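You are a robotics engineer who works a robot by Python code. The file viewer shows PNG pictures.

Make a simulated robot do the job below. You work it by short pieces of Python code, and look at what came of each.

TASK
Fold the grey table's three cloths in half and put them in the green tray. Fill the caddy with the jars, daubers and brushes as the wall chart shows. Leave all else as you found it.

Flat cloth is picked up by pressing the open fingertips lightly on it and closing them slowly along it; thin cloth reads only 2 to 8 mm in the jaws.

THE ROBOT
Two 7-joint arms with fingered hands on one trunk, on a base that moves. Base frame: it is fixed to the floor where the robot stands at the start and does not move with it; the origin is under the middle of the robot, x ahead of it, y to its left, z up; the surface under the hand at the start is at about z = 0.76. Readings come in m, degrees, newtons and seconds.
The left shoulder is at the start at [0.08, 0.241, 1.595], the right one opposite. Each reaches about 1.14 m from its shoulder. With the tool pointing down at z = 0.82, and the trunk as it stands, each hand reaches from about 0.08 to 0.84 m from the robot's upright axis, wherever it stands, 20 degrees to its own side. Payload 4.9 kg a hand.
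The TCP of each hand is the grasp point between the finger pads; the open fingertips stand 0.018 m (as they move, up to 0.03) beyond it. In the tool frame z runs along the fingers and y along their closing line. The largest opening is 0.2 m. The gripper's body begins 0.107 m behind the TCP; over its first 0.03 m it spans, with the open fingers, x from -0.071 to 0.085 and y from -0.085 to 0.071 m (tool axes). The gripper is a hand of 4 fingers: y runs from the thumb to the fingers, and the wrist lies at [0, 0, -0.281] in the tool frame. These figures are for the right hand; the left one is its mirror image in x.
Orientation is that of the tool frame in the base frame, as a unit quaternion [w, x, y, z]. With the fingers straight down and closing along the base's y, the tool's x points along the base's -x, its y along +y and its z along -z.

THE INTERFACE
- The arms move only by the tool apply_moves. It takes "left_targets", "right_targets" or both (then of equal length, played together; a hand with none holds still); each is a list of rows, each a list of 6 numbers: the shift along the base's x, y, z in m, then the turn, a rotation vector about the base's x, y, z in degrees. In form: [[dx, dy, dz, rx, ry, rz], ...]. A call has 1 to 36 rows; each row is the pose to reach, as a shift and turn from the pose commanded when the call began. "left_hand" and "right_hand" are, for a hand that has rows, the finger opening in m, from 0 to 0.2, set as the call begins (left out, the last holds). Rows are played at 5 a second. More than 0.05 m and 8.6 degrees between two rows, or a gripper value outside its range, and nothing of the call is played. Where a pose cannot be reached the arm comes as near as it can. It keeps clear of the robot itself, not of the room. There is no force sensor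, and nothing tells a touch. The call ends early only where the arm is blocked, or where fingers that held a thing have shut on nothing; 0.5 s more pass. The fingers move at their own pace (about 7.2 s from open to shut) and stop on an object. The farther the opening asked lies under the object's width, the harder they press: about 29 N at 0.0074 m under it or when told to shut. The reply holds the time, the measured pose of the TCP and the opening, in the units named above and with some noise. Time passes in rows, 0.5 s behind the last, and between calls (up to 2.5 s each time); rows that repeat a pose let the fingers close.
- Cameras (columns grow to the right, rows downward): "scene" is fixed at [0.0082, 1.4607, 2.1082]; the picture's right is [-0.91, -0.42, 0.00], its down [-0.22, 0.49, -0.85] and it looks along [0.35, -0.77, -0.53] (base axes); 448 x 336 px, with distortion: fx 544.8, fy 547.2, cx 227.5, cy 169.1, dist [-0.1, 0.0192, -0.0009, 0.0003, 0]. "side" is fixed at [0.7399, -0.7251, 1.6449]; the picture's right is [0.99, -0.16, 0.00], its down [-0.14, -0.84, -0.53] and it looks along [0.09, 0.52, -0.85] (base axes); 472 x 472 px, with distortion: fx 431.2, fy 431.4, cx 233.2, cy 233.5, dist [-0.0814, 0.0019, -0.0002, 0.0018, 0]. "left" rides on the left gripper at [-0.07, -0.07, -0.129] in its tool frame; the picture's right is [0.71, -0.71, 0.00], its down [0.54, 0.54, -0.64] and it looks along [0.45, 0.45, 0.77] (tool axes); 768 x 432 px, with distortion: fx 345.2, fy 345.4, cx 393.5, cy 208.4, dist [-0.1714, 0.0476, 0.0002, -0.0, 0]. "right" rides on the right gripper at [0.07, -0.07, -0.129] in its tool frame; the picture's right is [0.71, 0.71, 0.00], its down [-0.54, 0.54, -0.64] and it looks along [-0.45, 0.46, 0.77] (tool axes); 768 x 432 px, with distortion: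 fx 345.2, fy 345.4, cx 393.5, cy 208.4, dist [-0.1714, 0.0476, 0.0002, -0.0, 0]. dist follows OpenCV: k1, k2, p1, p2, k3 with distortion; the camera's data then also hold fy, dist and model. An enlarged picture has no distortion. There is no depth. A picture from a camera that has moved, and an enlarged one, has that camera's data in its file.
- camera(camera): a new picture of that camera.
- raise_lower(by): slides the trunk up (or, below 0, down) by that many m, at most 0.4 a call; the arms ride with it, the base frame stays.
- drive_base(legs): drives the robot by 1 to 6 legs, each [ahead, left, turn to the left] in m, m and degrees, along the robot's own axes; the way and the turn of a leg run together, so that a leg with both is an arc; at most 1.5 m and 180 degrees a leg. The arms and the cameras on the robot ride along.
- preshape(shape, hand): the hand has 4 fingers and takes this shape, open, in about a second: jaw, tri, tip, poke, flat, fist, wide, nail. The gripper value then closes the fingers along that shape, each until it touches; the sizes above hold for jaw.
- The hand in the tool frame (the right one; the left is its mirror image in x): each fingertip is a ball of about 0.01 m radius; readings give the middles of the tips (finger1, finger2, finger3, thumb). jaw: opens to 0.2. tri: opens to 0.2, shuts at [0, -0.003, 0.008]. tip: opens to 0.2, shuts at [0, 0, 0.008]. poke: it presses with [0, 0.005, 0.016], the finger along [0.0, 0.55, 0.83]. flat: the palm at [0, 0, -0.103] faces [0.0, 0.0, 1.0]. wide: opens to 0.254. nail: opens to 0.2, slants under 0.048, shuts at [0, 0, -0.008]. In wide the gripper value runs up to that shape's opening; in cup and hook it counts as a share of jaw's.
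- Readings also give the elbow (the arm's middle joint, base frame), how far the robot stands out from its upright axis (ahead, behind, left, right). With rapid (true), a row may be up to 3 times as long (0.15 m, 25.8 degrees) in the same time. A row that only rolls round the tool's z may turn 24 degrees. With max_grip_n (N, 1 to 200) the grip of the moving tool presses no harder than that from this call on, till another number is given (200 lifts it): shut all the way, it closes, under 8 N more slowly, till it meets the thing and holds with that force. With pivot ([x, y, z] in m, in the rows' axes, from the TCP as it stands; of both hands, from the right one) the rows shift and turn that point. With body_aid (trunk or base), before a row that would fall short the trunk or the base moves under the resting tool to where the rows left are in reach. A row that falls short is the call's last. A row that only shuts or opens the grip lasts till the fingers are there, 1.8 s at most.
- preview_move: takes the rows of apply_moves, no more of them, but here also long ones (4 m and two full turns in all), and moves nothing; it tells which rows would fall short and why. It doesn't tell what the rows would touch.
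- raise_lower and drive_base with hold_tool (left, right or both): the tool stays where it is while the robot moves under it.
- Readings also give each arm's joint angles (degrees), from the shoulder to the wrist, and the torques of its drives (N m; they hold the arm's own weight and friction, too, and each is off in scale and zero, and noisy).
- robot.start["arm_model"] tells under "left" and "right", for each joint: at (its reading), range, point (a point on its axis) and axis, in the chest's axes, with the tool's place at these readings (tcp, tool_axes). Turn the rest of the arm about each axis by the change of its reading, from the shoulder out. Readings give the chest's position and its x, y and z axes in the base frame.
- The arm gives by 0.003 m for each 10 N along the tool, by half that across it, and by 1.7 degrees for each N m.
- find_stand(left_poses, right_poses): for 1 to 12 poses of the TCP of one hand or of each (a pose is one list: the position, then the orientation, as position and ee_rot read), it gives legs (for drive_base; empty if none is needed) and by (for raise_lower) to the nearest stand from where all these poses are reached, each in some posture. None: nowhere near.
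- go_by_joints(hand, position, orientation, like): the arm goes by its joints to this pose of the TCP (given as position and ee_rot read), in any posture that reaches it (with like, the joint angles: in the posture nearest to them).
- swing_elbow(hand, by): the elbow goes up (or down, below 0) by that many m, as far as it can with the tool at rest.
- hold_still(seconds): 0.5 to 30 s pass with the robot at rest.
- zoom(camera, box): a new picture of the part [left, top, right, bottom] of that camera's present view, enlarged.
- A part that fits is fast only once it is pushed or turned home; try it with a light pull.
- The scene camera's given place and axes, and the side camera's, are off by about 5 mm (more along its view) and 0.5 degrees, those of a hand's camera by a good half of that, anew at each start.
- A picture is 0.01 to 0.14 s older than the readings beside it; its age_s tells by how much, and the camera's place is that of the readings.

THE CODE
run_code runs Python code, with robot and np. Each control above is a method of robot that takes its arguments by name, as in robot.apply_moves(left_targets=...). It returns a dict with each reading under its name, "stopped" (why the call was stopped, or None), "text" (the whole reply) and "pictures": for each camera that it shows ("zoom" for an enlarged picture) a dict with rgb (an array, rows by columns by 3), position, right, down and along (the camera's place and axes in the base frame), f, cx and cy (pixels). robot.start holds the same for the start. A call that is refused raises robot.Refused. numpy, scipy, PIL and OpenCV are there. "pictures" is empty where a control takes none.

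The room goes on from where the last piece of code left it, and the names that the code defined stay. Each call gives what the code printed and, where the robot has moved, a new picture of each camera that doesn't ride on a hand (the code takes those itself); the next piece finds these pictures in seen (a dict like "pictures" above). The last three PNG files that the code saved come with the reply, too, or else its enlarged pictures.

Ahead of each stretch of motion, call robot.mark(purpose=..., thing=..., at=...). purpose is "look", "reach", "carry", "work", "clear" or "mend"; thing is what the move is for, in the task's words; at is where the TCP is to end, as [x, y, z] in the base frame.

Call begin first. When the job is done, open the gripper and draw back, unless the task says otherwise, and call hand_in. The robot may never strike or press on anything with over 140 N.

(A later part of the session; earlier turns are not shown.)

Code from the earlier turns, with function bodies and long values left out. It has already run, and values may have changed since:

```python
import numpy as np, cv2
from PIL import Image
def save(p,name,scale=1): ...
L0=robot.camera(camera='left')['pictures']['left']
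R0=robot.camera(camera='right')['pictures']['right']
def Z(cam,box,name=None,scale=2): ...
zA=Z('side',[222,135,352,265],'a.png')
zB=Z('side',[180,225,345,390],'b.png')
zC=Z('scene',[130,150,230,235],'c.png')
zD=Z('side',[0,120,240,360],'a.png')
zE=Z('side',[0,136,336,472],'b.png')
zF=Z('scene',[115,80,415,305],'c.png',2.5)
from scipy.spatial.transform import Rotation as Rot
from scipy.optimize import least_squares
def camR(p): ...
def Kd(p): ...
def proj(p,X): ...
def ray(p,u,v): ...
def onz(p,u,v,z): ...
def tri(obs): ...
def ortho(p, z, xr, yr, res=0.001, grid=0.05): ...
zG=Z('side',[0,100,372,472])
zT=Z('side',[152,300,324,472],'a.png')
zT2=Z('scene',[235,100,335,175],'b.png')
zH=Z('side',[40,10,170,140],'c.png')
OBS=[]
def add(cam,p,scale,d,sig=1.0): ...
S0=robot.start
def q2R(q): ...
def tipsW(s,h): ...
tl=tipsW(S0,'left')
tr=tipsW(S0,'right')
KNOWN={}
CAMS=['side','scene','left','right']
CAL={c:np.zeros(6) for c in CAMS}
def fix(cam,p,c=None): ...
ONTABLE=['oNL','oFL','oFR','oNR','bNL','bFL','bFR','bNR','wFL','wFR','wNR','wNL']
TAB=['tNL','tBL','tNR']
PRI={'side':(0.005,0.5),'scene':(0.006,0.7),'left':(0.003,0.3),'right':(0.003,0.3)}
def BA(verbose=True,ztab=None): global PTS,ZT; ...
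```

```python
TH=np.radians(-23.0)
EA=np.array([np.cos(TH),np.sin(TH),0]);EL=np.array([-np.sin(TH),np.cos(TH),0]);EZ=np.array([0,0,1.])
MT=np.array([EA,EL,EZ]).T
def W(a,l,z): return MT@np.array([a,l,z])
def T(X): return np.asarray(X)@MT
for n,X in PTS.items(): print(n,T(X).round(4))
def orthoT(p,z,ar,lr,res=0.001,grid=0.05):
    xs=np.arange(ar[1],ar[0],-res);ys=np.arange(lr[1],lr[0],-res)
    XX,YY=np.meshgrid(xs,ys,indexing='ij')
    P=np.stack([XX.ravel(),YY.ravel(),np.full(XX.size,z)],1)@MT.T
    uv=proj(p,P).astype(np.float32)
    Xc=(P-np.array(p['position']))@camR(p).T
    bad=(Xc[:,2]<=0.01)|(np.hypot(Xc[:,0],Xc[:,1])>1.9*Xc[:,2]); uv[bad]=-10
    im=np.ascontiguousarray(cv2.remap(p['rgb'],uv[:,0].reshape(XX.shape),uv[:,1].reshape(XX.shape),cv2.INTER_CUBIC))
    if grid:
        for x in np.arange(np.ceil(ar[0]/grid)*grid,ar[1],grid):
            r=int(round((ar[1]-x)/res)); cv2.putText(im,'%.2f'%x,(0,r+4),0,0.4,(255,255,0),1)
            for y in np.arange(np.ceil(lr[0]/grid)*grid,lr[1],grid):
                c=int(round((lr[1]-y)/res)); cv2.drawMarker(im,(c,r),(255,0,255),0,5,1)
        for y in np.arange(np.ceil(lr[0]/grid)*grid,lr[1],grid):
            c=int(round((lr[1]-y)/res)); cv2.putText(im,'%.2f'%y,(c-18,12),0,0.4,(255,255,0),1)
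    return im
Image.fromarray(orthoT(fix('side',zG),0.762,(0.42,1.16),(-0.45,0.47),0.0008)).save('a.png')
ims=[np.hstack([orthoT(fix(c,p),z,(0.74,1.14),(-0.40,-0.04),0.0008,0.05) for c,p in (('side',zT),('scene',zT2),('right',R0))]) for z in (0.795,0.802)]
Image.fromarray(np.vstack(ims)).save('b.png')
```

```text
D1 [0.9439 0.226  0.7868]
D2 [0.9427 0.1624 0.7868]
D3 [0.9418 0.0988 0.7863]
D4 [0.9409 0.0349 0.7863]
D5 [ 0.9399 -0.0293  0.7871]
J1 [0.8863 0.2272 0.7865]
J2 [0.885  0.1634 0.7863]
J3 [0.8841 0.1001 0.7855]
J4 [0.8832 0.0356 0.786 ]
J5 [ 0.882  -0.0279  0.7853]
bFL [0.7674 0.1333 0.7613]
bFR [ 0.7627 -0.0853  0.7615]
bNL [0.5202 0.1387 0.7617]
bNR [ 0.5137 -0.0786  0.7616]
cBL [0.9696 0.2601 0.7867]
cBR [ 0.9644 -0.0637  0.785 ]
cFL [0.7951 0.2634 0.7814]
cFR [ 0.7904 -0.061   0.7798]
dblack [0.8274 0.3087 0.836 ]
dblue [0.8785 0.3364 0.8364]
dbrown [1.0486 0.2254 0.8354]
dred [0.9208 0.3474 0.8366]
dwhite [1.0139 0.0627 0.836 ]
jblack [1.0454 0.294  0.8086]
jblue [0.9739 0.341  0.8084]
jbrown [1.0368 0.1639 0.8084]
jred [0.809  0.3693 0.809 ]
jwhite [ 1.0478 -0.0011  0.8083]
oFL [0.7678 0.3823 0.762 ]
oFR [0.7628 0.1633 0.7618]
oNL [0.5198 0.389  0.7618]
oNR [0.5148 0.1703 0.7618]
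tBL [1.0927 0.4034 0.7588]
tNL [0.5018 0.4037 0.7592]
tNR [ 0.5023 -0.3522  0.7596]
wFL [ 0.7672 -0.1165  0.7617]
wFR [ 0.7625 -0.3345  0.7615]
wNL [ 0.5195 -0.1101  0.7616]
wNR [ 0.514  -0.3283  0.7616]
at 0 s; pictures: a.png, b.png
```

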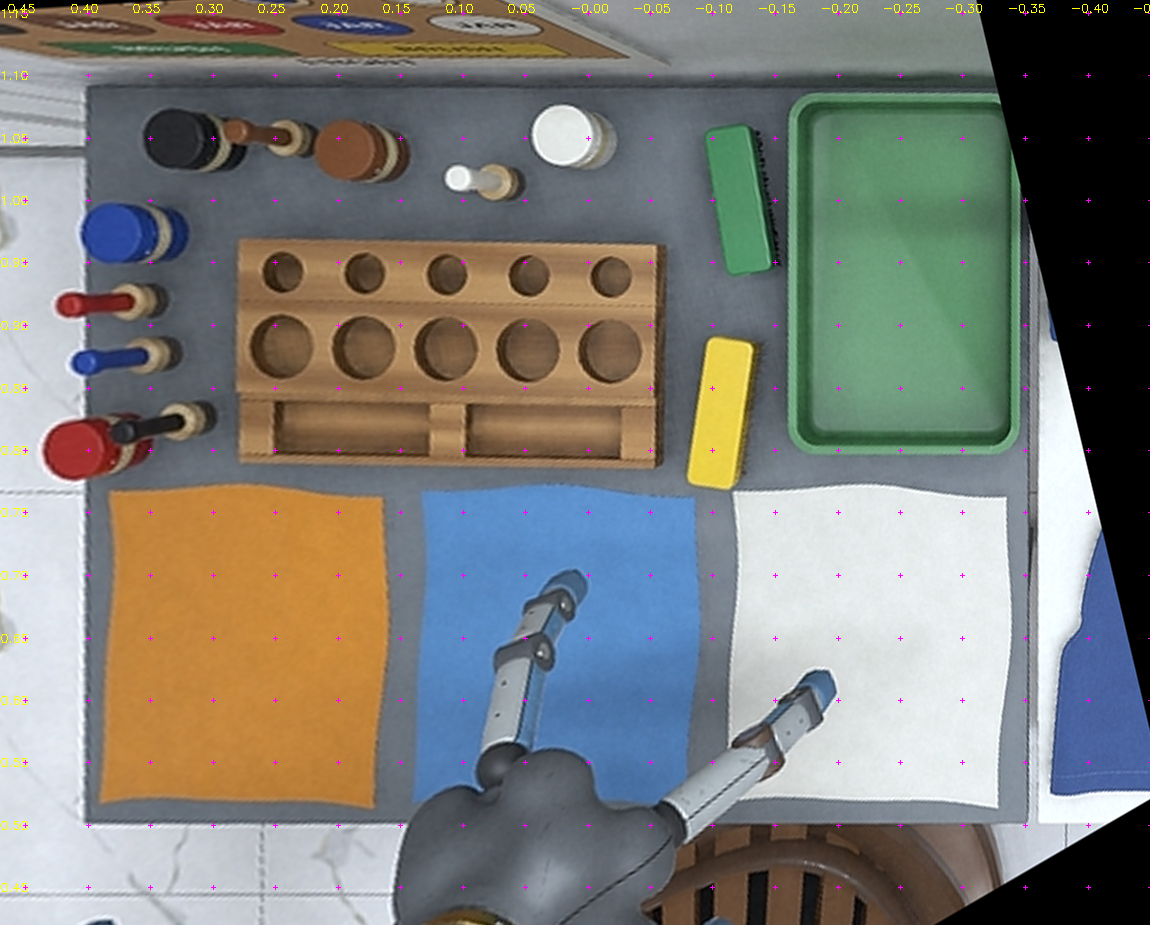

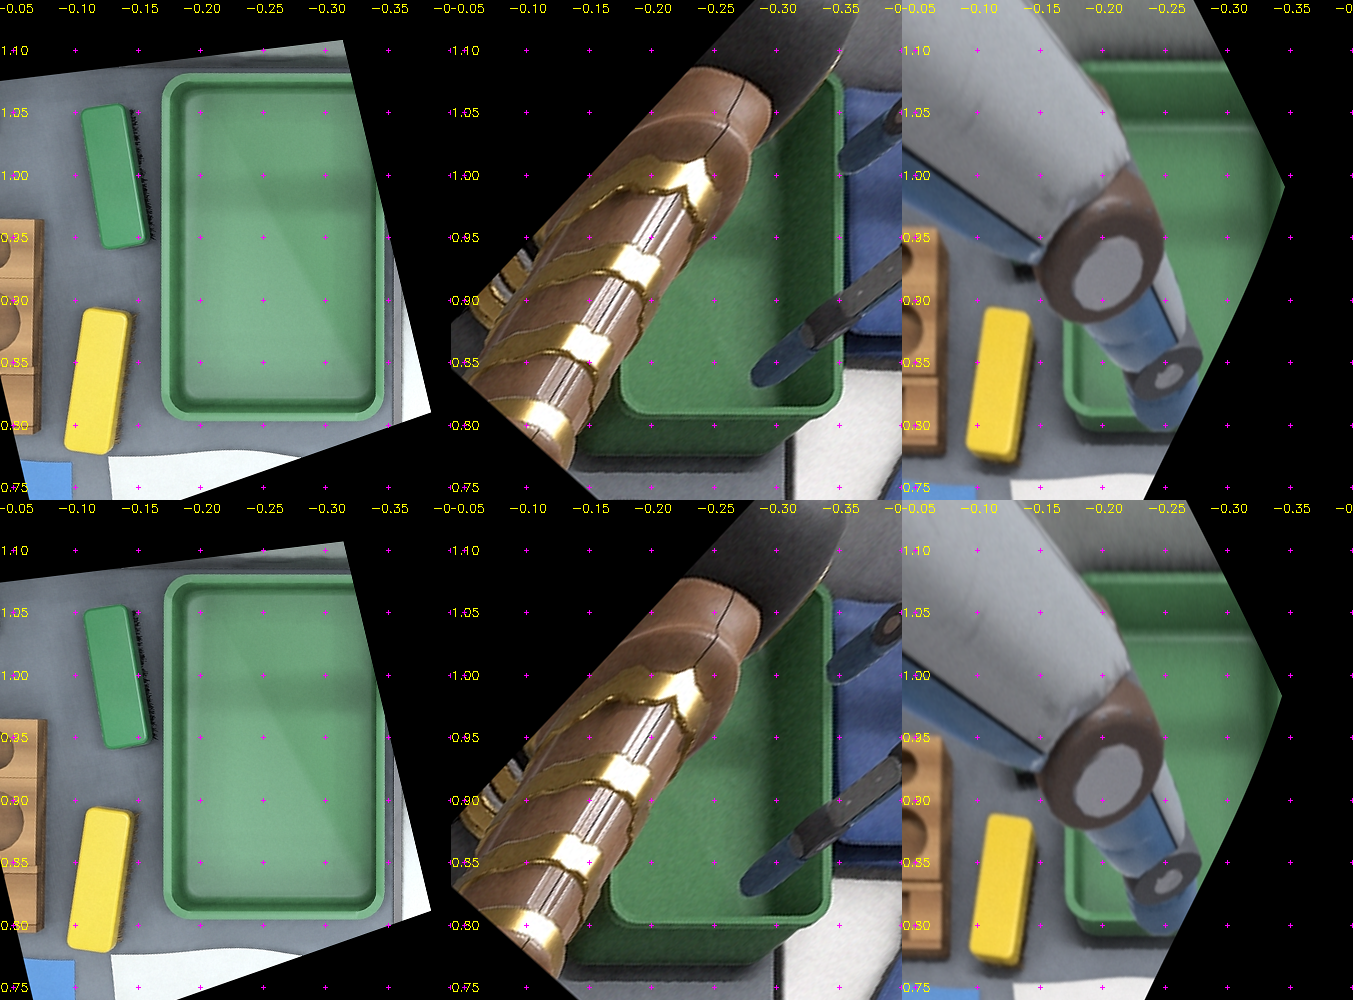

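```python
AM=robot.start['arm_model']
def fk(h,q,full=False):
    m=AM[h];Rr=np.eye(3);t=np.zeros(3);pts=[]
    for i in range(7):
        p=np.array(m['point'][i]);a=np.array(m['axis'][i]);a=a/np.linalg.norm(a)
        pts.append(Rr@p+t)
        Ri=Rot.from_rotvec(a*np.radians(q[i]-m['at'][i])).as_matrix()
        t=t+Rr@(p-Ri@p);Rr=Rr@Ri
    return (Rr@np.array(m['tcp'])+t,Rr@np.array(m['tool_axes']).T,pts)
def toolR(h,camdir,lean_a=0,lean_l=0):
    # hand down, its camera toward camdir (deg, table frame); the wrist leans by lean_a toward +a, lean_l toward +l
    R0_=Rot.from_matrix(np.diag([-1.,1,-1])); c0=-45 if h=='left' else -135
    Rz=Rot.from_rotvec([0,0,np.radians(camdir-c0)+TH])
    return Rot.from_rotvec(np.radians(lean_a)*EL-np.radians(lean_l)*EA)*Rz*R0_
def R2q(R):
    q=R.as_quat(); return [q[3],q[0],q[1],q[2]]
def pose7(p,R): return [float(v) for v in list(p)+R2q(R)]
KEY={'left':[(W(.641,-.14,.79),toolR('left',180,0,-8)),(W(.641,.358,.79),toolR('left',180,0,-8)),(W(1.025,-.305,.80),toolR('left',90,-8,-20)),(W(1.025,-.2,.95),toolR('left',90,-8,0)),(W(1.045,.294,.81),toolR('left',180,-6,0)),(W(1.0,-.125,.8),toolR('left',135,0,0))],
 'right':[(W(.641,-.305,.79),toolR('right',-90,0,-15)),(W(.641,.194,.79),toolR('right',-90,0,-15)),(W(.861,-.305,.80),toolR('right',180,-15,-20)),(W(.861,-.2,.95),toolR('right',180,-15,0))]}
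r=robot.find_stand(left_poses=[pose7(*k) for k in KEY['left']],right_poses=[pose7(*k) for k in KEY['right']]);print(r['text'])
for (a,l,hd,dz) in ((.16,-.05,-20,-.22),(.16,-.1,-25,-.22),(.16,-.1,-20,-.25),(.16,0,-25,-.22),(.16,-.15,-15,-.25)):
    out=[]
    for h,s in (('left',1),('right',-1)):
        c,sn=np.cos(np.radians(hd)),np.sin(np.radians(hd))
        sh=W(a+.08*c-s*.241*sn,l+.08*sn+s*.241*c,1.595+dz)
        out.append([round(float(np.linalg.norm(p+R.apply([0,0,-.281])-sh)),3) for p,R in KEY[h]])
    print((a,l,hd,dz),out)
r=robot.camera(camera='left');print(r.keys())
zW=Z('side',[325,60,445,180],'a.png'); zW2=Z('side',[320,240,440,360],'b.png')
print(T(tri([(fix('scene',zC),126/2,149/2),(fix('side',robot.start['pictures']['side']),343,342)])[0]))
```

```text
legs: [[0.375, -0.15, 0.0], [0.0, 0.0, -60.0]]
by: -0.1
(0.16, -0.05, -20, -0.22) [[0.554, 0.477, 0.921, 0.768, 0.768, 0.792], [0.585, 0.719, 0.719, 0.662]]
(0.16, -0.1, -25, -0.22) [[0.508, 0.493, 0.871, 0.726, 0.768, 0.757], [0.6, 0.764, 0.734, 0.692]]
(0.16, -0.1, -20, -0.25) [[0.508, 0.479, 0.882, 0.741, 0.768, 0.765], [0.565, 0.738, 0.702, 0.665]]
(0.16, 0, -25, -0.22) [[0.566, 0.454, 0.931, 0.771, 0.747, 0.791], [0.612, 0.706, 0.748, 0.677]]
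(0.16, -0.15, -15, -0.25) [[0.501, 0.509, 0.876, 0.744, 0.795, 0.771], [0.546, 0.757, 0.68, 0.658]]
dict_keys(['stopped', 'text', 'taken', 'pictures'])
[1.23551133 0.08799284 0.64027838]
at 0 s; pictures: scene, side, a.png, b.png
```

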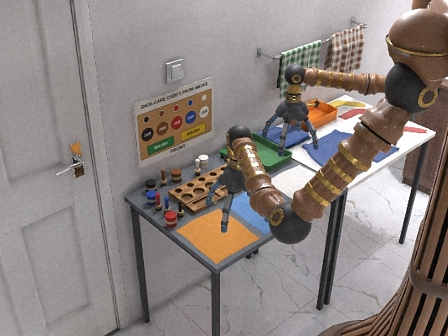

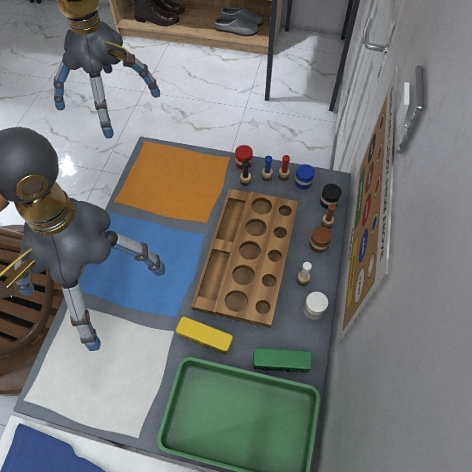

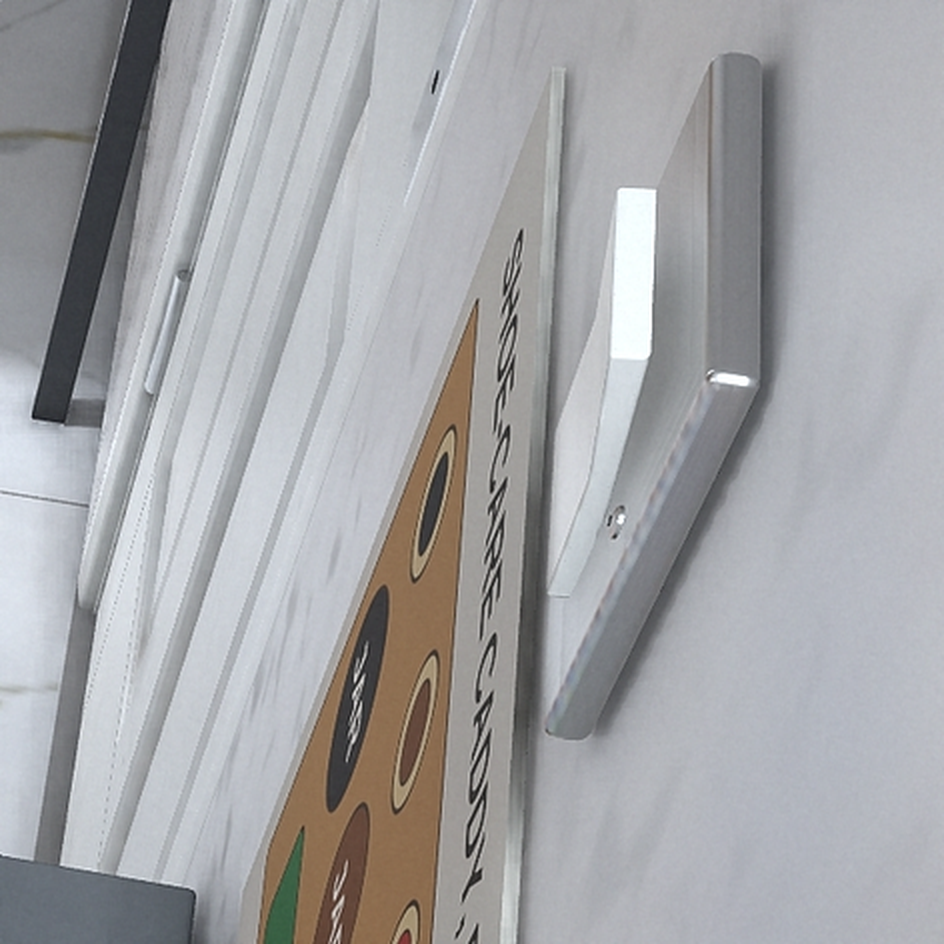

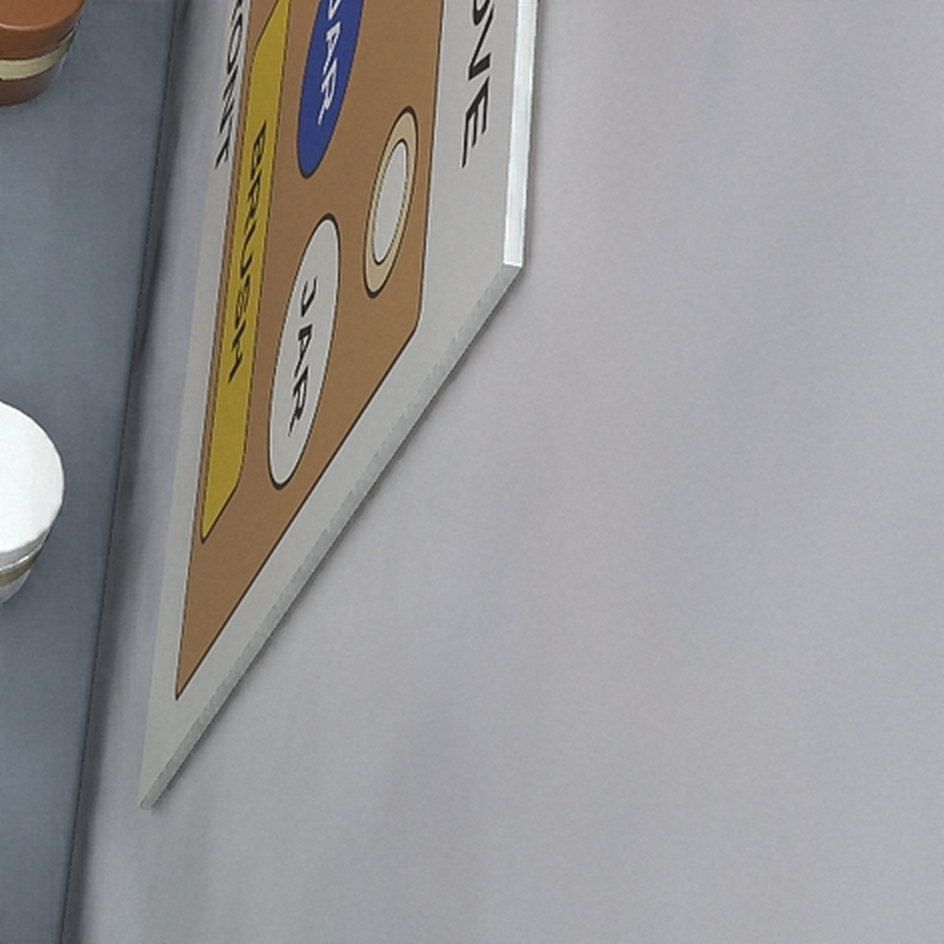

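```python
zch=Z('scene',[125,70,225,170]); zsw=Z('scene',[150,45,200,95],'a.png')
def h2(U,V,s=2): return ((U+.5)/s-.5,(V+.5)/s-.5)
for a,b in (((83,114),(zW,553,68)),((352,21),(zW2,504,264)),((354,221),(zW2,139,806))):
    X,e=tri([(fix('scene',zch),*a),(fix('side',b[0]),*h2(b[1],b[2]))]);print(T(X).round(4),e)
def ona(p,u,v,a):
    r=ray(p,u,v);o=np.array(p['position']);return T(o+r*(a-o@EA)/(r@EA))
for uv in ((548,735),(708,372),(712,56)): print(ona(fix('side',zW),*h2(*uv),1.095).round(3))
for uv in ((166,61),(184,57),(184,80),(167,84)): print(ona(fix('scene',seen['scene']),*uv,1.095).round(3))
# wrist ball size
for h,p in (('right',zD),):
    wc=np.array(S0[h+'_position'])+q2R(S0[h+'_ee_rot']).apply([0,0,-.281]);pp=fix('side',p)
    print(proj(pp,wc)*2, 2*p['f']/((wc-pp['position'])@pp['along'])/1000,'px/mm')
Z('scene',[248,0,448,336],'b.png',3)
```

```text
[1.0935 0.3162 1.1598] [0.0013, 0.0013]
[ 1.0923 -0.1027  1.1592] [0.0008, 0.0008]
[ 1.0914 -0.102   0.8609] [0.0005, 0.0005]
[1.095 0.091 1.173]
[1.095 0.097 1.258]
[1.095 0.184 1.258]
[1.095 0.145 1.293]
[1.095 0.054 1.286]
[1.095 0.058 1.186]
[1.095 0.146 1.195]
[[ 80.38140354 170.56995576]] 3.583153498979704 px/mm
at 0 s; pictures: a.png, b.png
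```

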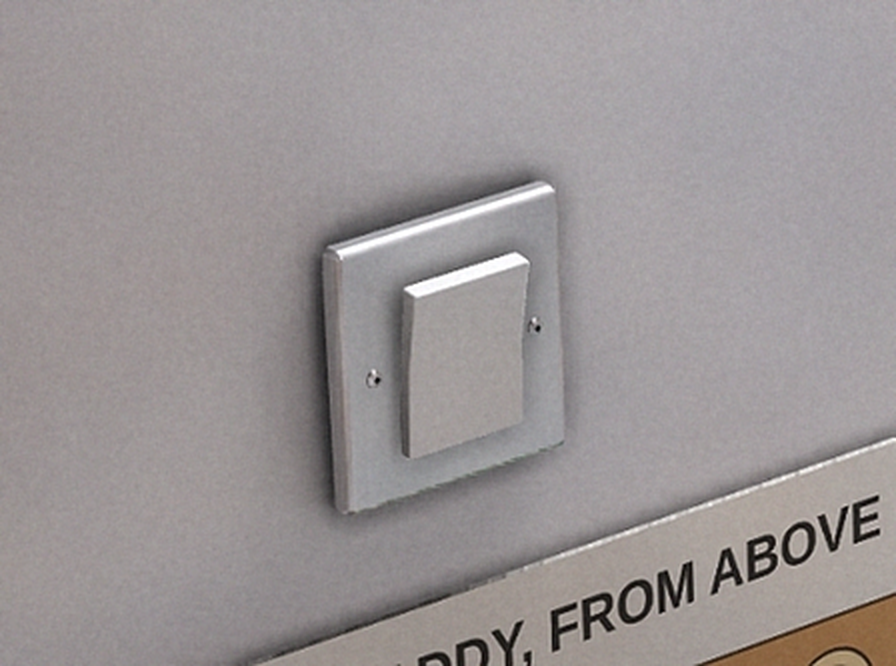

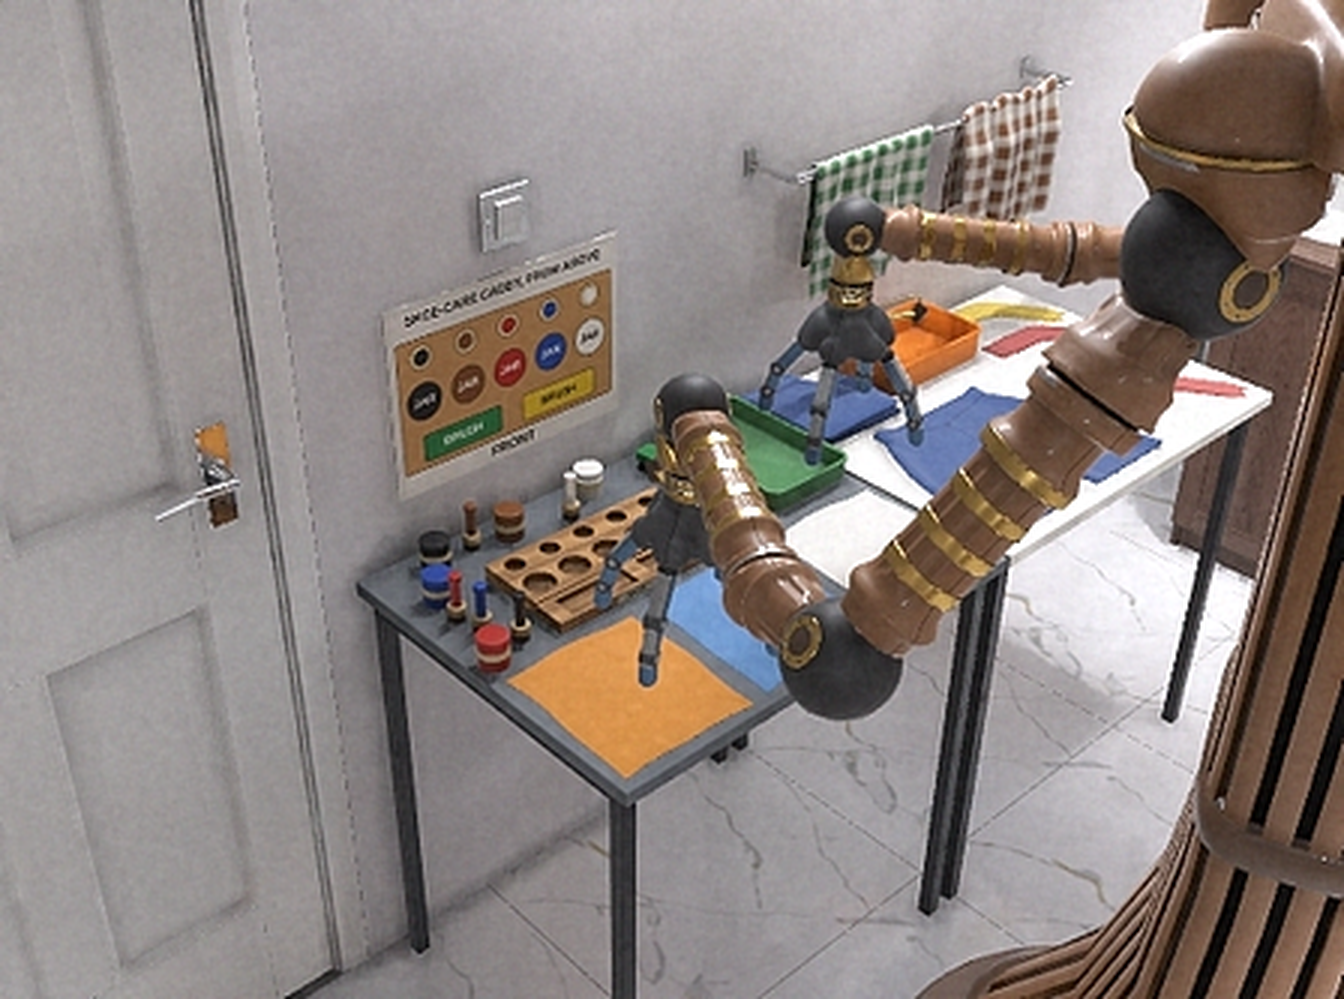

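```python
LOG=[]
def show(s,tips=False):
    global ST
    ST=s;LOG.append({k:v for k,v in s.items() if k!='pictures'})
    print('t',s['t'],'stopped',s['stopped'])
    for h in ('left','right'):
        print(h,'T',T(s[h+'_position']).round(4),'open',s[h+'_opening'],'q',s[h+'_joint angles'],'elb',T(s[h+'_elbow']).round(2))
        if tips: print('   tips',s[h+'_fingertips'],'\n   tq',s[h+'_joint torques'],'tipz',tipsW(s,h)[:,2].round(4))
robot.mark(purpose='reach',thing='white cloth',at=[float(v) for v in W(.745,-.28,.98)])
s=robot.drive_base(legs=[[0.192,-0.121,-48]]);show(s);print(s['robot x, y, heading'],T(s['robot x, y, heading'][:2]+[0]))
if not s['stopped']:
    s=robot.raise_lower(by=-0.23,hold_tool='both');show(s);print(s['text'])
```

```text
t 3.1 stopped None
left T [ 0.7487 -0.2775  0.9817] open 0.2 q [44.7, 36.9, -89.9, 100.5, 37.2, -98.4, 141.6] elb [0.62 0.12 1.24]
right T [ 0.527  -0.7005  1.0144] open 0.2 q [80.8, 44.5, -96.8, 107.3, 44.6, -97.6, -63.9] elb [ 0.11 -0.68  1.27]
[0.1261, -0.1773, -47.9] [ 0.18535229 -0.11393432  0.        ]
t 6.9 stopped None
left T [ 0.749 -0.277  0.983] open 0.2 q [37.4, 53.2, -76.4, 115.9, 59.3, -115.5, 156.9] elb [0.72 0.11 1.11]
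right T [ 0.5271 -0.6999  1.0158] open 0.2 q [72.4, 57.7, -77.4, 120.6, 66.0, -115.4, -51.1] elb [ 0.15 -0.75  1.14]
t: 6.9
left_position: [0.5812, -0.5476, 0.983]
left_ee_rot: [0.0, 0.405, 0.914, 0.001]
left_opening: 0.2
left_shape: jaw
left_fingertips: [[-0.1097, -0.0007, 0.0084], [0.0002, 0.1097, 0.0079], [0.1106, 0.0, 0.0089], [-0.0001, -0.11, 0.0076]]
left_joint angles: [37.4, 53.2, -76.4, 115.9, 59.3, -115.5, 156.9]
left_joint torques: [0.59, 22.99, 10.93, 6.28, -0.09, 0.35, -0.15]
left_elbow: [0.706, -0.182, 1.107]
right_position: [0.2117, -0.8502, 1.0158]
right_ee_rot: [0.0, 0.405, 0.914, 0.001]
right_opening: 0.2
right_shape: jaw
right_fingertips: [[0.1085, 0.0004, 0.0082], [0.0, 0.1093, 0.0082], [-0.1087, 0.0007, 0.0076], [-0.0005, -0.1103, 0.0079]]
right_joint angles: [72.4, 57.7, -77.4, 120.6, 66.0, -115.4, -51.1]
right_joint torques: [0.37, 35.25, 11.27, 7.1, -0.01, 0.06, 0.17]
right_elbow: [-0.16, -0.75, 1.136]
trunk travel left (down, up): [-0.382, 0.458]
robot x, y, heading: [0.1261, -0.1773, -47.9]
stands out: [0.7, 0.3, 0.52, 0.69]
chest position: [0.1264, -0.1833, 1.3675]
chest axes: [[0.6703, -0.7421, -0.0041], [0.7421, 0.6703, 0.0011], [0.0019, -0.0038, 1.0]]
at 7 s; pictures: scene, side
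```

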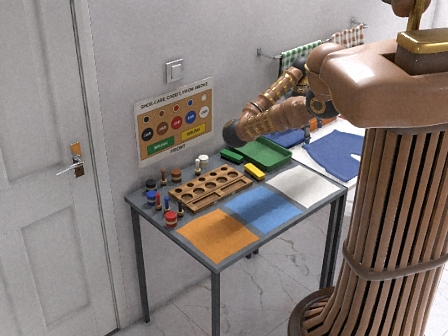

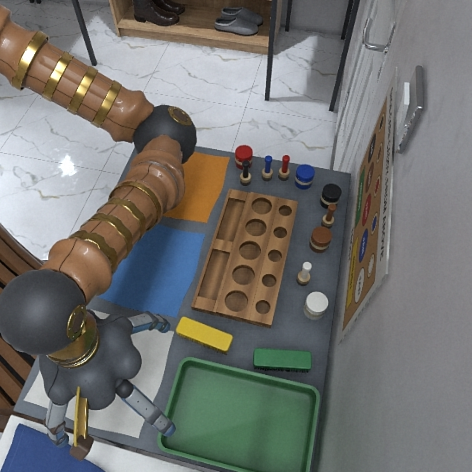

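```python
def cam(c): return robot.camera(camera=c)['pictures'][c]
L1=cam('left');R1=cam('right');save(L1,'l.png',1.5);save(R1,'r.png',1.5)
CMD={}
def sync(s,hands=('left','right')):
    for h in hands: CMD[h]=(np.array(s[h+'_position']),q2R(s[h+'_ee_rot']))
sync(ST)
def rows_of(h,poses):
    p0,R0_=CMD[h]
    return [[float(v) for v in list(p-p0)+list(np.degrees((R*R0_.inv()).as_rotvec()))] for p,R in poses]
def ease(n,a=2,b=3):
    # trapezoid profile, n rows, a rows to speed up, b rows to slow down
    t=(np.arange(n)+.5); v=np.minimum(1,np.minimum(t/max(a,1e-6),(n-t)/max(b,1e-6)))
    return np.cumsum(v)/v.sum()
def dense(start,wps,N=60):
    # wps: (p,R,blend radius); corners rounded by quadratic blends
    P=[start[0]]+[w[0] for w in wps];RR=[start[1]]+[w[1] for w in wps];B=[0]+[w[2] if len(w)>2 else 0 for w in wps]
    def at(i,f): return (P[i]+(P[i+1]-P[i])*f, Rot.from_rotvec((RR[i+1]*RR[i].inv()).as_rotvec()*f)*RR[i])
    def mix(A,Bb,f): return (A[0]+(Bb[0]-A[0])*f, Rot.from_rotvec((Bb[1]*A[1].inv()).as_rotvec()*f)*A[1])
    n=len(wps);Ls=[max(np.linalg.norm(P[i+1]-P[i]),1e-6) for i in range(n)]
    out=[];par=[]
    for i in range(n):
        f0=min(.5 if i<n-1 else 1,B[i]/Ls[i]) if i>0 else 0; f1=1-(min(.5 if i>0 else 1,B[i+1]/Ls[i]) if i<n-1 else 0)
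        for f in np.linspace(f0,f1,N): out.append(at(i,f));par.append(i+f)
        if i<n-1 and B[i+1]>0:
            g=min(.5 if i+1<n-1 else 1,B[i+1]/Ls[i+1]);A=at(i,f1);C=at(i+1,g);M=(P[i+1],RR[i+1])
            for f in np.linspace(0,1,N): out.append(mix(mix(A,M,f),mix(M,C,f),f));par.append(i+f1+f*(1-f1+g))
    return out
def cost(A,B,v,w,wz=None):
    d=np.linalg.norm(B[0]-A[0])/v; r=np.degrees((B[1]*A[1].inv()).magnitude())/w
    return max(d,r)
def timed(ds,v=0.04,w=8.0,a=2,b=3,n=None,vfun=None):
    c=np.array([0]+[cost(ds[i],ds[i+1],v if vfun is None else min(v,vfun(ds[i][0])),w) for i in range(len(ds)-1)]).cumsum()
    if n is None: n=max(2,int(np.ceil(c[-1]+(a+b)/2)))
    out=[]
    for sv in ease(n,a,b)*c[-1]:
        i=min(max(np.searchsorted(c,sv)-1,0),len(ds)-2); f=(sv-c[i])/max(c[i+1]-c[i],1e-9);f=min(max(f,0),1)
        A,B=ds[i],ds[i+1]
        out.append((A[0]+(B[0]-A[0])*f,Rot.from_rotvec((B[1]*A[1].inv()).as_rotvec()*f)*A[1]))
    out[-1]=ds[-1]
    return out
def path(h,wps,**k): return timed(dense(CMD[h],wps),**k)
def preview(left=None,right=None):
    kw={}
    if left: kw['left_targets']=rows_of('left',left)
    if right: kw['right_targets']=rows_of('right',right)
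    r=robot.preview_move(**kw);print(r['text']);return r
def play(left=None,right=None,lh=None,rh=None,tips=False,**kw):
    if left and right:
        n=max(len(left),len(right));left=left+[left[-1]]*(n-len(left));right=right+[right[-1]]*(n-len(right))
    if left: kw['left_targets']=rows_of('left',left)
    if right: kw['right_targets']=rows_of('right',right)
    if lh is not None: kw['left_hand']=float(lh)
    if rh is not None: kw['right_hand']=float(rh)
    s=robot.apply_moves(**kw);show(s,tips)
    for h,ps in (('left',left),('right',right)):
        if ps:
            CMD[h]=ps[-1]
            e=T(np.array(s[h+'_position'])-CMD[h][0]);er=T(np.degrees((q2R(s[h+'_ee_rot'])*CMD[h][1].inv()).as_rotvec()))
            print('  err',h,(e*1000).round(1),er.round(2))
    if s['stopped']: print(s['text'])
    return s
def mark(purpose,thing,at): robot.mark(purpose=purpose,thing=thing,at=[float(v) for v in at])
for h in ('left','right'):
    for z in (0.80,):
        for (a,l,R) in {'left':[(.641,-.14,toolR('left',180,0,-8))],'right':[(.641,-.305,toolR('right',-90,0,-15))]}[h]:
            print(h,T(np.degrees((R*CMD[h][1].inv()).as_rotvec())))
```

```text
left [   5.29049749    7.80294    -109.98896338]
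right [12.99247054 -9.2011308  69.36540824]
at 7 s; pictures: l.png, r.png
```

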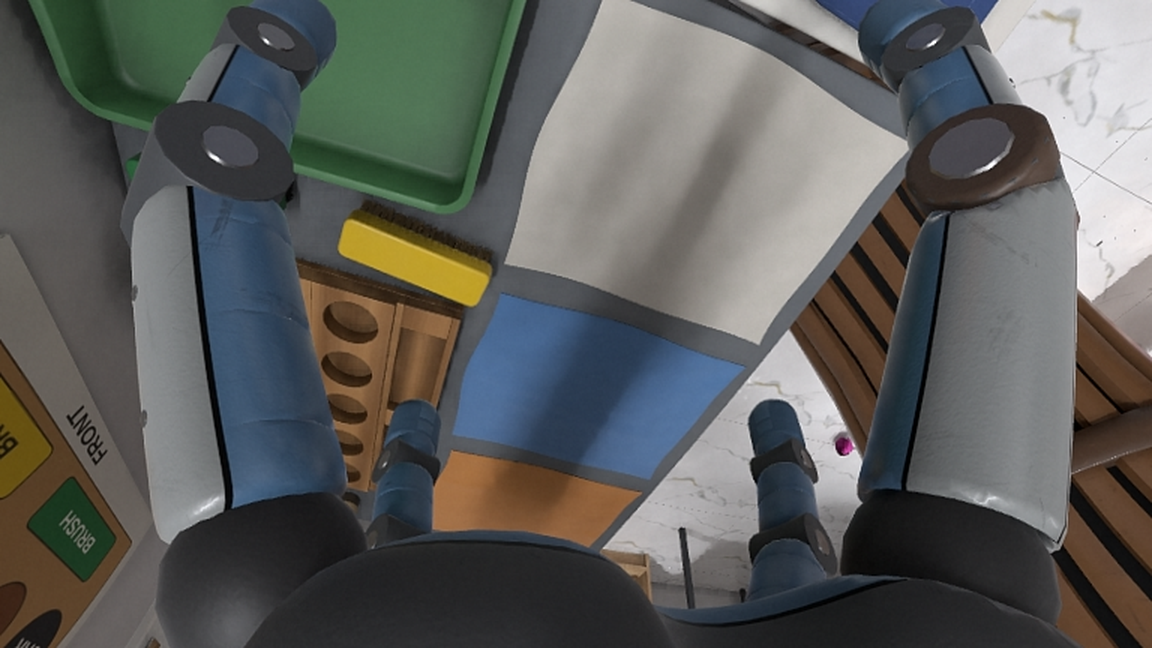

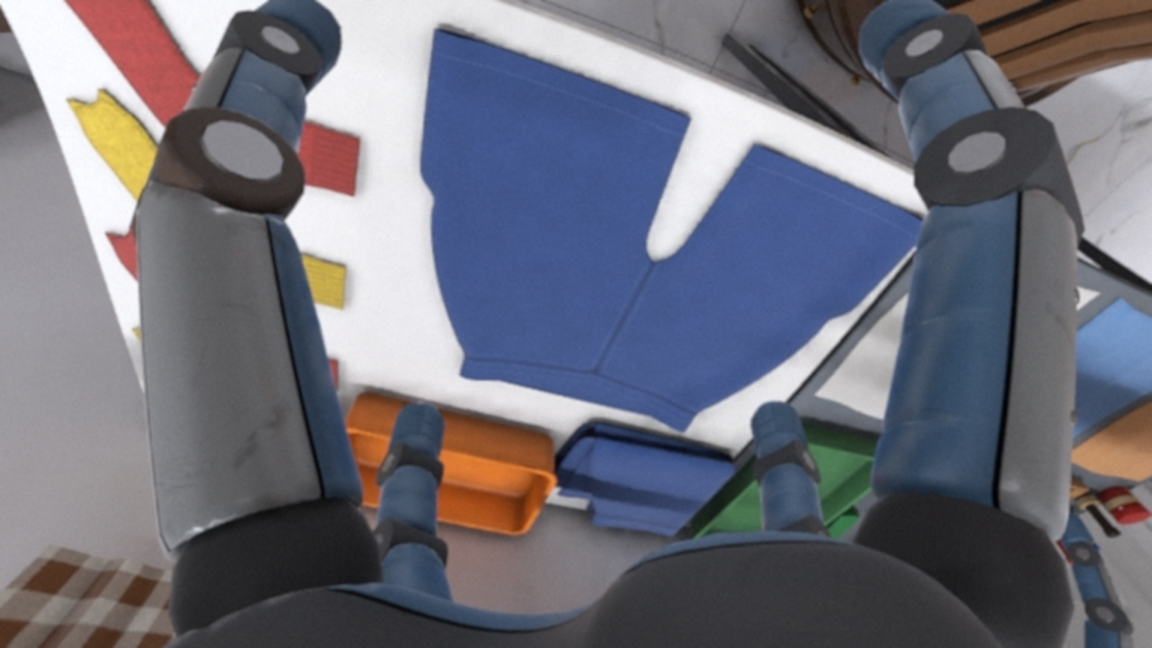

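```python
add('left',L1,1.5,dict(wFL=(505,263),wNL=(760,345),bFR=(500,292),bNR=(746,366),bNL=(651,480),bFL=(453,435),oFR=(452,450),oNR=(642,492),J5=(350,321),J4=(347,369),cFR=(461,319)),0.8)
add('right',R1,1.5,dict(wFR=(816,395),wNL=(1098,292),bNR=(1120,297)),1.0)
BA(False);print(ZT,{n:T(PTS[n]).round(4).tolist() for n in ONTABLE})
RL=toolR('left',180,0,-10);RR_=toolR('right',-90,0,-16)
def ztip(r,L=0.11): return 0.008+np.sqrt(L*L-(r-.06)**2)-np.sqrt(L*L-.05**2)
def lowpair(h,R,op):
    r=op/2+.01;z=ztip(r)
    t=R.apply([[r,0,z],[0,r,z],[-r,0,z],[0,-r,z]]);i=np.argsort(t[:,2])[:2]
    return t[i].mean(0)
def pinchpose(h,R,a,l,zc,op): return (W(a,l,zc)-lowpair(h,R,op),R)
hl=pinchpose('left',RL,.644,-.150,.80,.08);hr=pinchpose('right',RR_,.639,-.321,.80,.08)
print(T(hl[0]),T(hr[0]))
pl=path('left',[(hl[0]+[0,0,.07],RL,.06),hl],n=22);pr=path('right',[(hr[0]+[0,0,.07],RR_,.06),hr],n=22)
# spread the turn over the whole way
def spread(h,ps,Rend,frac=0.9):
    R0_=CMD[h][1];rv=(Rend*R0_.inv()).as_rotvec();n=len(ps);m=max(2,int(round(n*frac)));e=list(ease(m,2,3))+[1]*(n-m)
    return [(p,Rot.from_rotvec(rv*f)*R0_) for (p,_),f in zip(ps,e)]
def ppath(h,pts,Rend,frac=0.9,**k):
    R0_=CMD[h][1]
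    return spread(h,path(h,[(p,R0_,b) for p,b in pts],**k),Rend,frac)
pl=ppath('left',[(hl[0]+[0,0,.07],.06),(hl[0],0)],RL,n=22);pr=ppath('right',[(hr[0]+[0,0,.07],.06),(hr[0],0)],RR_,n=22)
r=preview(pl,pr);print(r.keys())
```

```text
0.7582638270725469 {'oNL': [0.5181, 0.3897, 0.7604], 'oFL': [0.7678, 0.3826, 0.7606], 'oFR': [0.7628, 0.1633, 0.7605], 'oNR': [0.514, 0.1706, 0.7604], 'bNL': [0.5187, 0.1388, 0.7604], 'bFL': [0.7673, 0.1333, 0.7601], 'bFR': [0.7633, -0.0861, 0.76], 'bNR': [0.5125, -0.0792, 0.76], 'wFL': [0.7674, -0.1174, 0.7602], 'wFR': [0.7624, -0.3352, 0.7602], 'wNR': [0.5128, -0.3298, 0.7603], 'wNL': [0.5177, -0.1109, 0.7602]}
[ 0.644      -0.1185792   0.82540708] [ 0.639      -0.29240709  0.82855226]
every row is in reach
left fingertips at the last pose, as now bent (base frame): [[0.445, -0.398, 0.803], [0.588, -0.459, 0.803], [0.648, -0.318, 0.831], [0.505, -0.257, 0.831]]
right fingertips at the last pose, as now bent (base frame): [[0.375, -0.553, 0.8], [0.433, -0.417, 0.842], [0.575, -0.477, 0.842], [0.517, -0.614, 0.8]]
dict_keys(['stopped', 'text', 'every row is in reach', 'left fingertips at the last pose, as now bent (base frame)', 'right fingertips at the last pose, as now bent (base frame)', 'pictures'])
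at 7 s; pictures: scene, side
```

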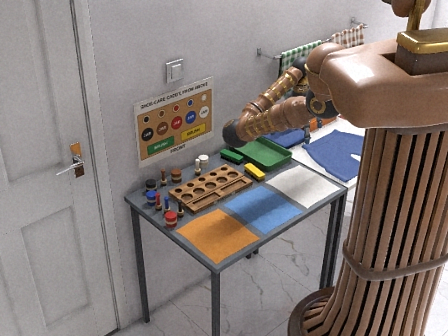

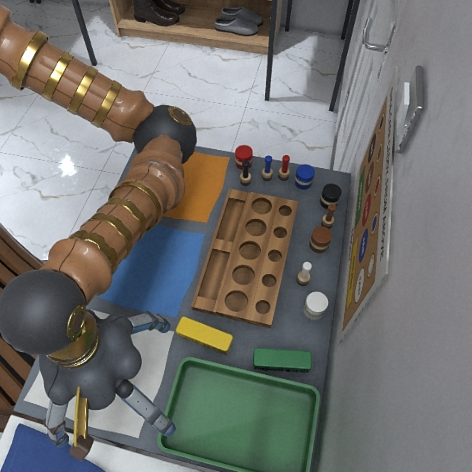

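```python
mark('reach','white cloth',hl[0])
s=play(pl,pr,lh=.08,rh=.08,tips=True)
L2=cam('left');R2=cam('right');save(L2,'l.png',1.5);save(R2,'r.png',1.5)
Z('side',[0,200,272,472],'a.png')
```

```text
t 12.4 stopped None
left T [ 0.6433 -0.1176  0.8248] open 0.0806 q [49.8, 73.5, -121.9, 128.2, 60.2, -86.6, 66.5] elb [0.76 0.22 1.22]
   tips [[-0.0492, 0.0002, 0.0085], [-0.0004, 0.051, 0.0079], [0.049, -0.0006, 0.008], [0.0005, -0.0498, 0.009]] 
   tq [-0.33, 21.18, 10.28, 6.29, 0.13, -0.21, -0.11] tipz [0.8102 0.8106 0.8232 0.8223]
right T [ 0.6378 -0.2909  0.8293] open 0.0794 q [38.0, 56.6, -103.3, 112.6, 63.9, -79.2, -82.5] elb [ 0.36 -0.68  1.11]
   tips [[0.0486, -0.0004, 0.008], [0.0003, 0.0494, 0.0095], [-0.0487, -0.0006, 0.0083], [-0.0003, -0.0507, 0.0075]] 
   tq [-0.07, 31.74, 11.46, 10.38, 0.53, 0.61, 0.16] tipz [0.8121 0.8297 0.8307 0.8123]
  err left [-0.7  1.  -0.6] [ 0.25 -0.02  0.12]
  err right [-1.2  1.5  0.7] [-0.03 -0.01 -0.24]
at 12 s; pictures: scene, side, l.png, r.png, a.png
```

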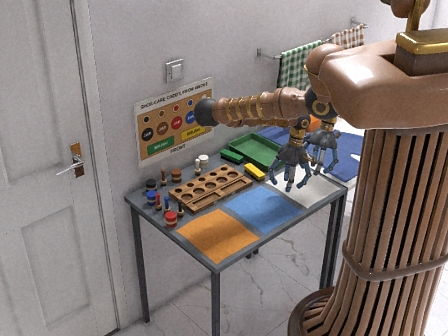

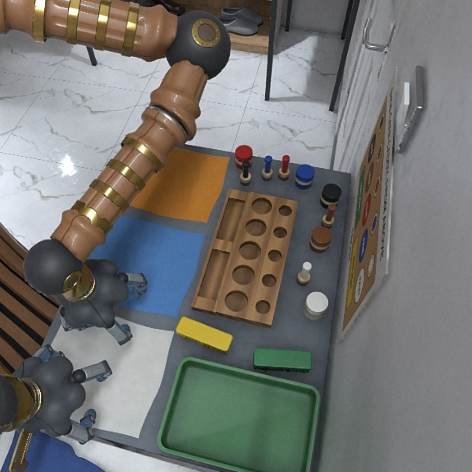

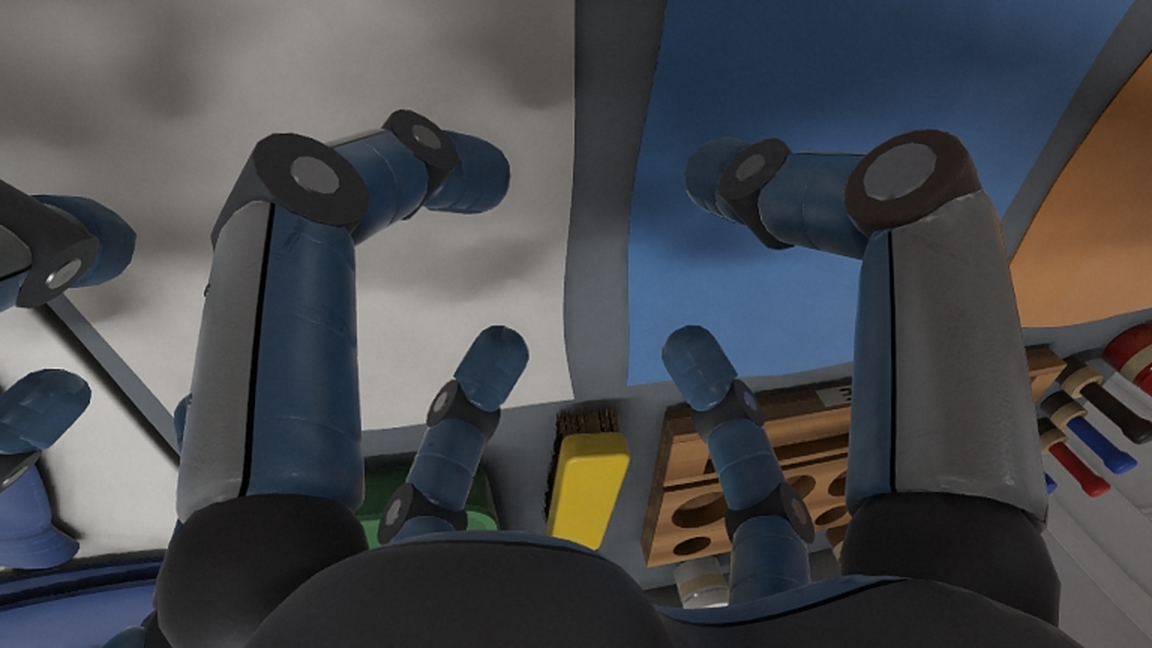

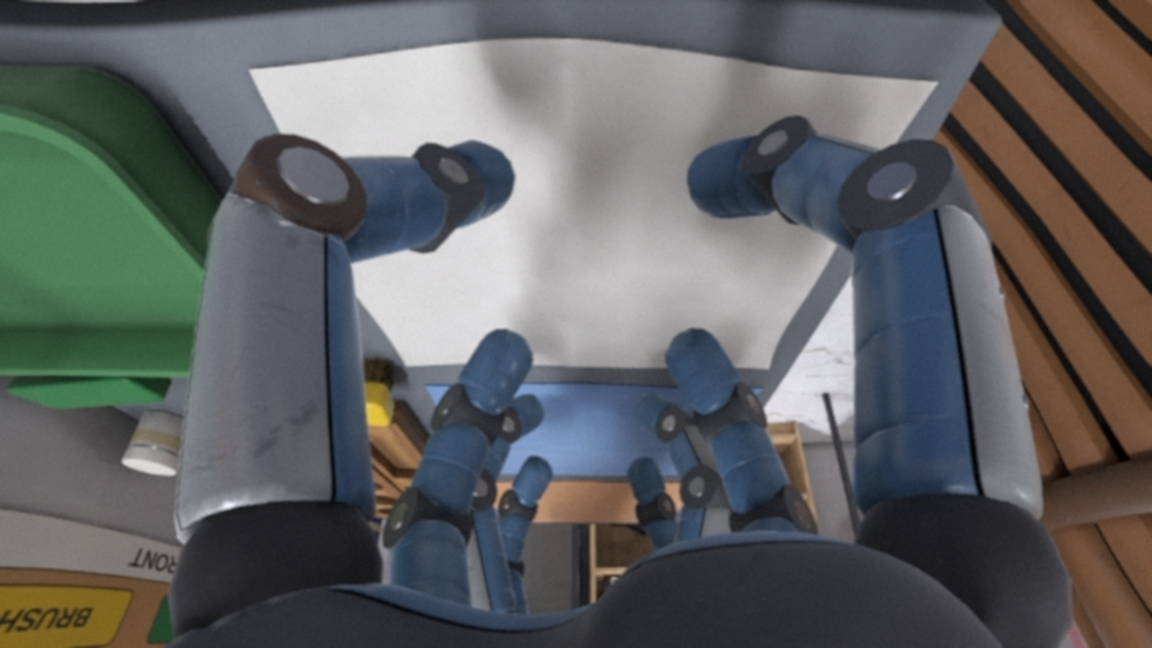

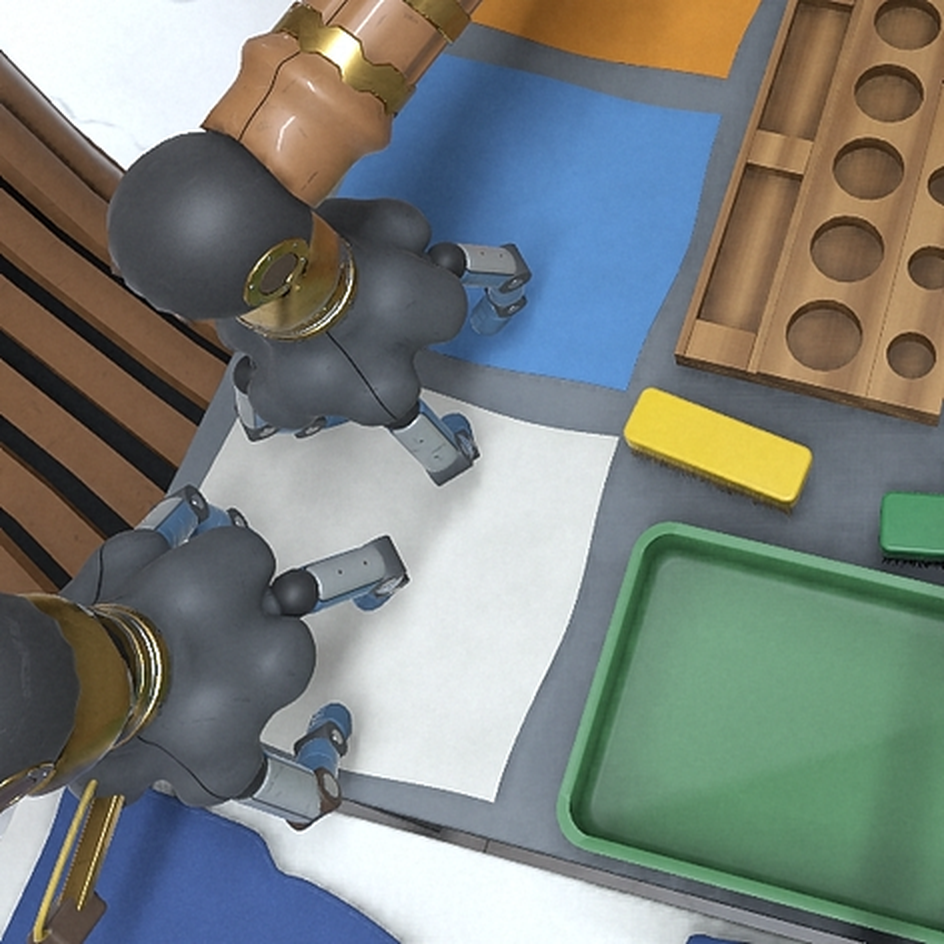

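```python
add('right',R2,1.5,dict(wFR=(250,70),wNR=(938,82),wNL=(771,368),wFL=(405,365)),0.8)
add('left',L2,1.5,dict(wFL=(574,398),bFR=(628,386)),0.8)
BA(False);print(ZT,{n:T(PTS[n]).round(4).tolist() for n in ONTABLE if n[0]=='w'});print({c:((CAL[c][:3]*1000).round(1),np.degrees(CAL[c][3:]).round(2)) for c in CAMS})
def ztip(r): return 0.008
ZC=ZT+0.002+0.010-0.0015
hl=pinchpose('left',RL,.644,-.150,ZC,.08);hr=pinchpose('right',RR_,.639,-.321,ZC,.08)
mark('reach','white cloth',hl[0])
s=play(path('left',[hl],n=6,b=4),path('right',[hr],n=6,b=4),tips=True)
print(ZC)
L3=cam('left');R3=cam('right');save(L3,'l.png',1.5);save(R3,'r.png',1.5)
```

```text
0.7586871219347774 {'wFL': [0.7679, -0.1181, 0.7609], 'wFR': [0.7629, -0.3362, 0.7605], 'wNR': [0.5124, -0.3304, 0.7607], 'wNL': [0.5174, -0.1113, 0.7607]}
{'side': (array([ 2.3,  0.5, -0.5]), array([ 0.22,  0.34, -0.37])), 'scene': (array([ 1.6,  4. , -3.6]), array([ 0.6 , -0.37,  0.42])), 'left': (array([-1.4, -1. , -1.3]), array([0.12, 0.02, 0.13])), 'right': (array([-2.9, -1.4, -2.5]), array([-0.17, -0.15, -0.03]))}
t 14.1 stopped None
left T [ 0.6433 -0.1161  0.7848] open 0.081 q [49.7, 71.4, -125.6, 124.7, 56.5, -83.4, 65.6] elb [0.75 0.21 1.2 ]
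   tips [[-0.049, -0.001, 0.0066], [0.0005, 0.0486, 0.0074], [0.049, -0.0006, 0.008], [0.0005, -0.0498, 0.009]] 
   tq [0.38, 20.26, 7.48, 5.56, 0.27, 0.0, -0.17] tipz [0.7724 0.7718 0.783  0.7819]
right T [ 0.6388 -0.2881  0.789 ] open 0.0797 q [37.9, 54.4, -105.9, 109.1, 60.9, -76.3, -84.3] elb [ 0.35 -0.67  1.1 ]
   tips [[0.0486, -0.0004, 0.008], [0.0003, 0.0494, 0.0095], [-0.0487, -0.0006, 0.0083], [-0.0004, -0.0492, 0.0078]] 
   tq [-0.05, 29.96, 8.68, 8.91, 0.61, -0.17, 0.25] tipz [0.7717 0.789  0.7904 0.7724]
  err left [-0.7  0.5  1.6] [-0.2  -0.18  0.09]
  err right [-0.2  1.1  2.4] [-0.35 -0.36 -0.29]
0.7691871219347775
at 14 s; pictures: scene, side, l.png, r.png
```

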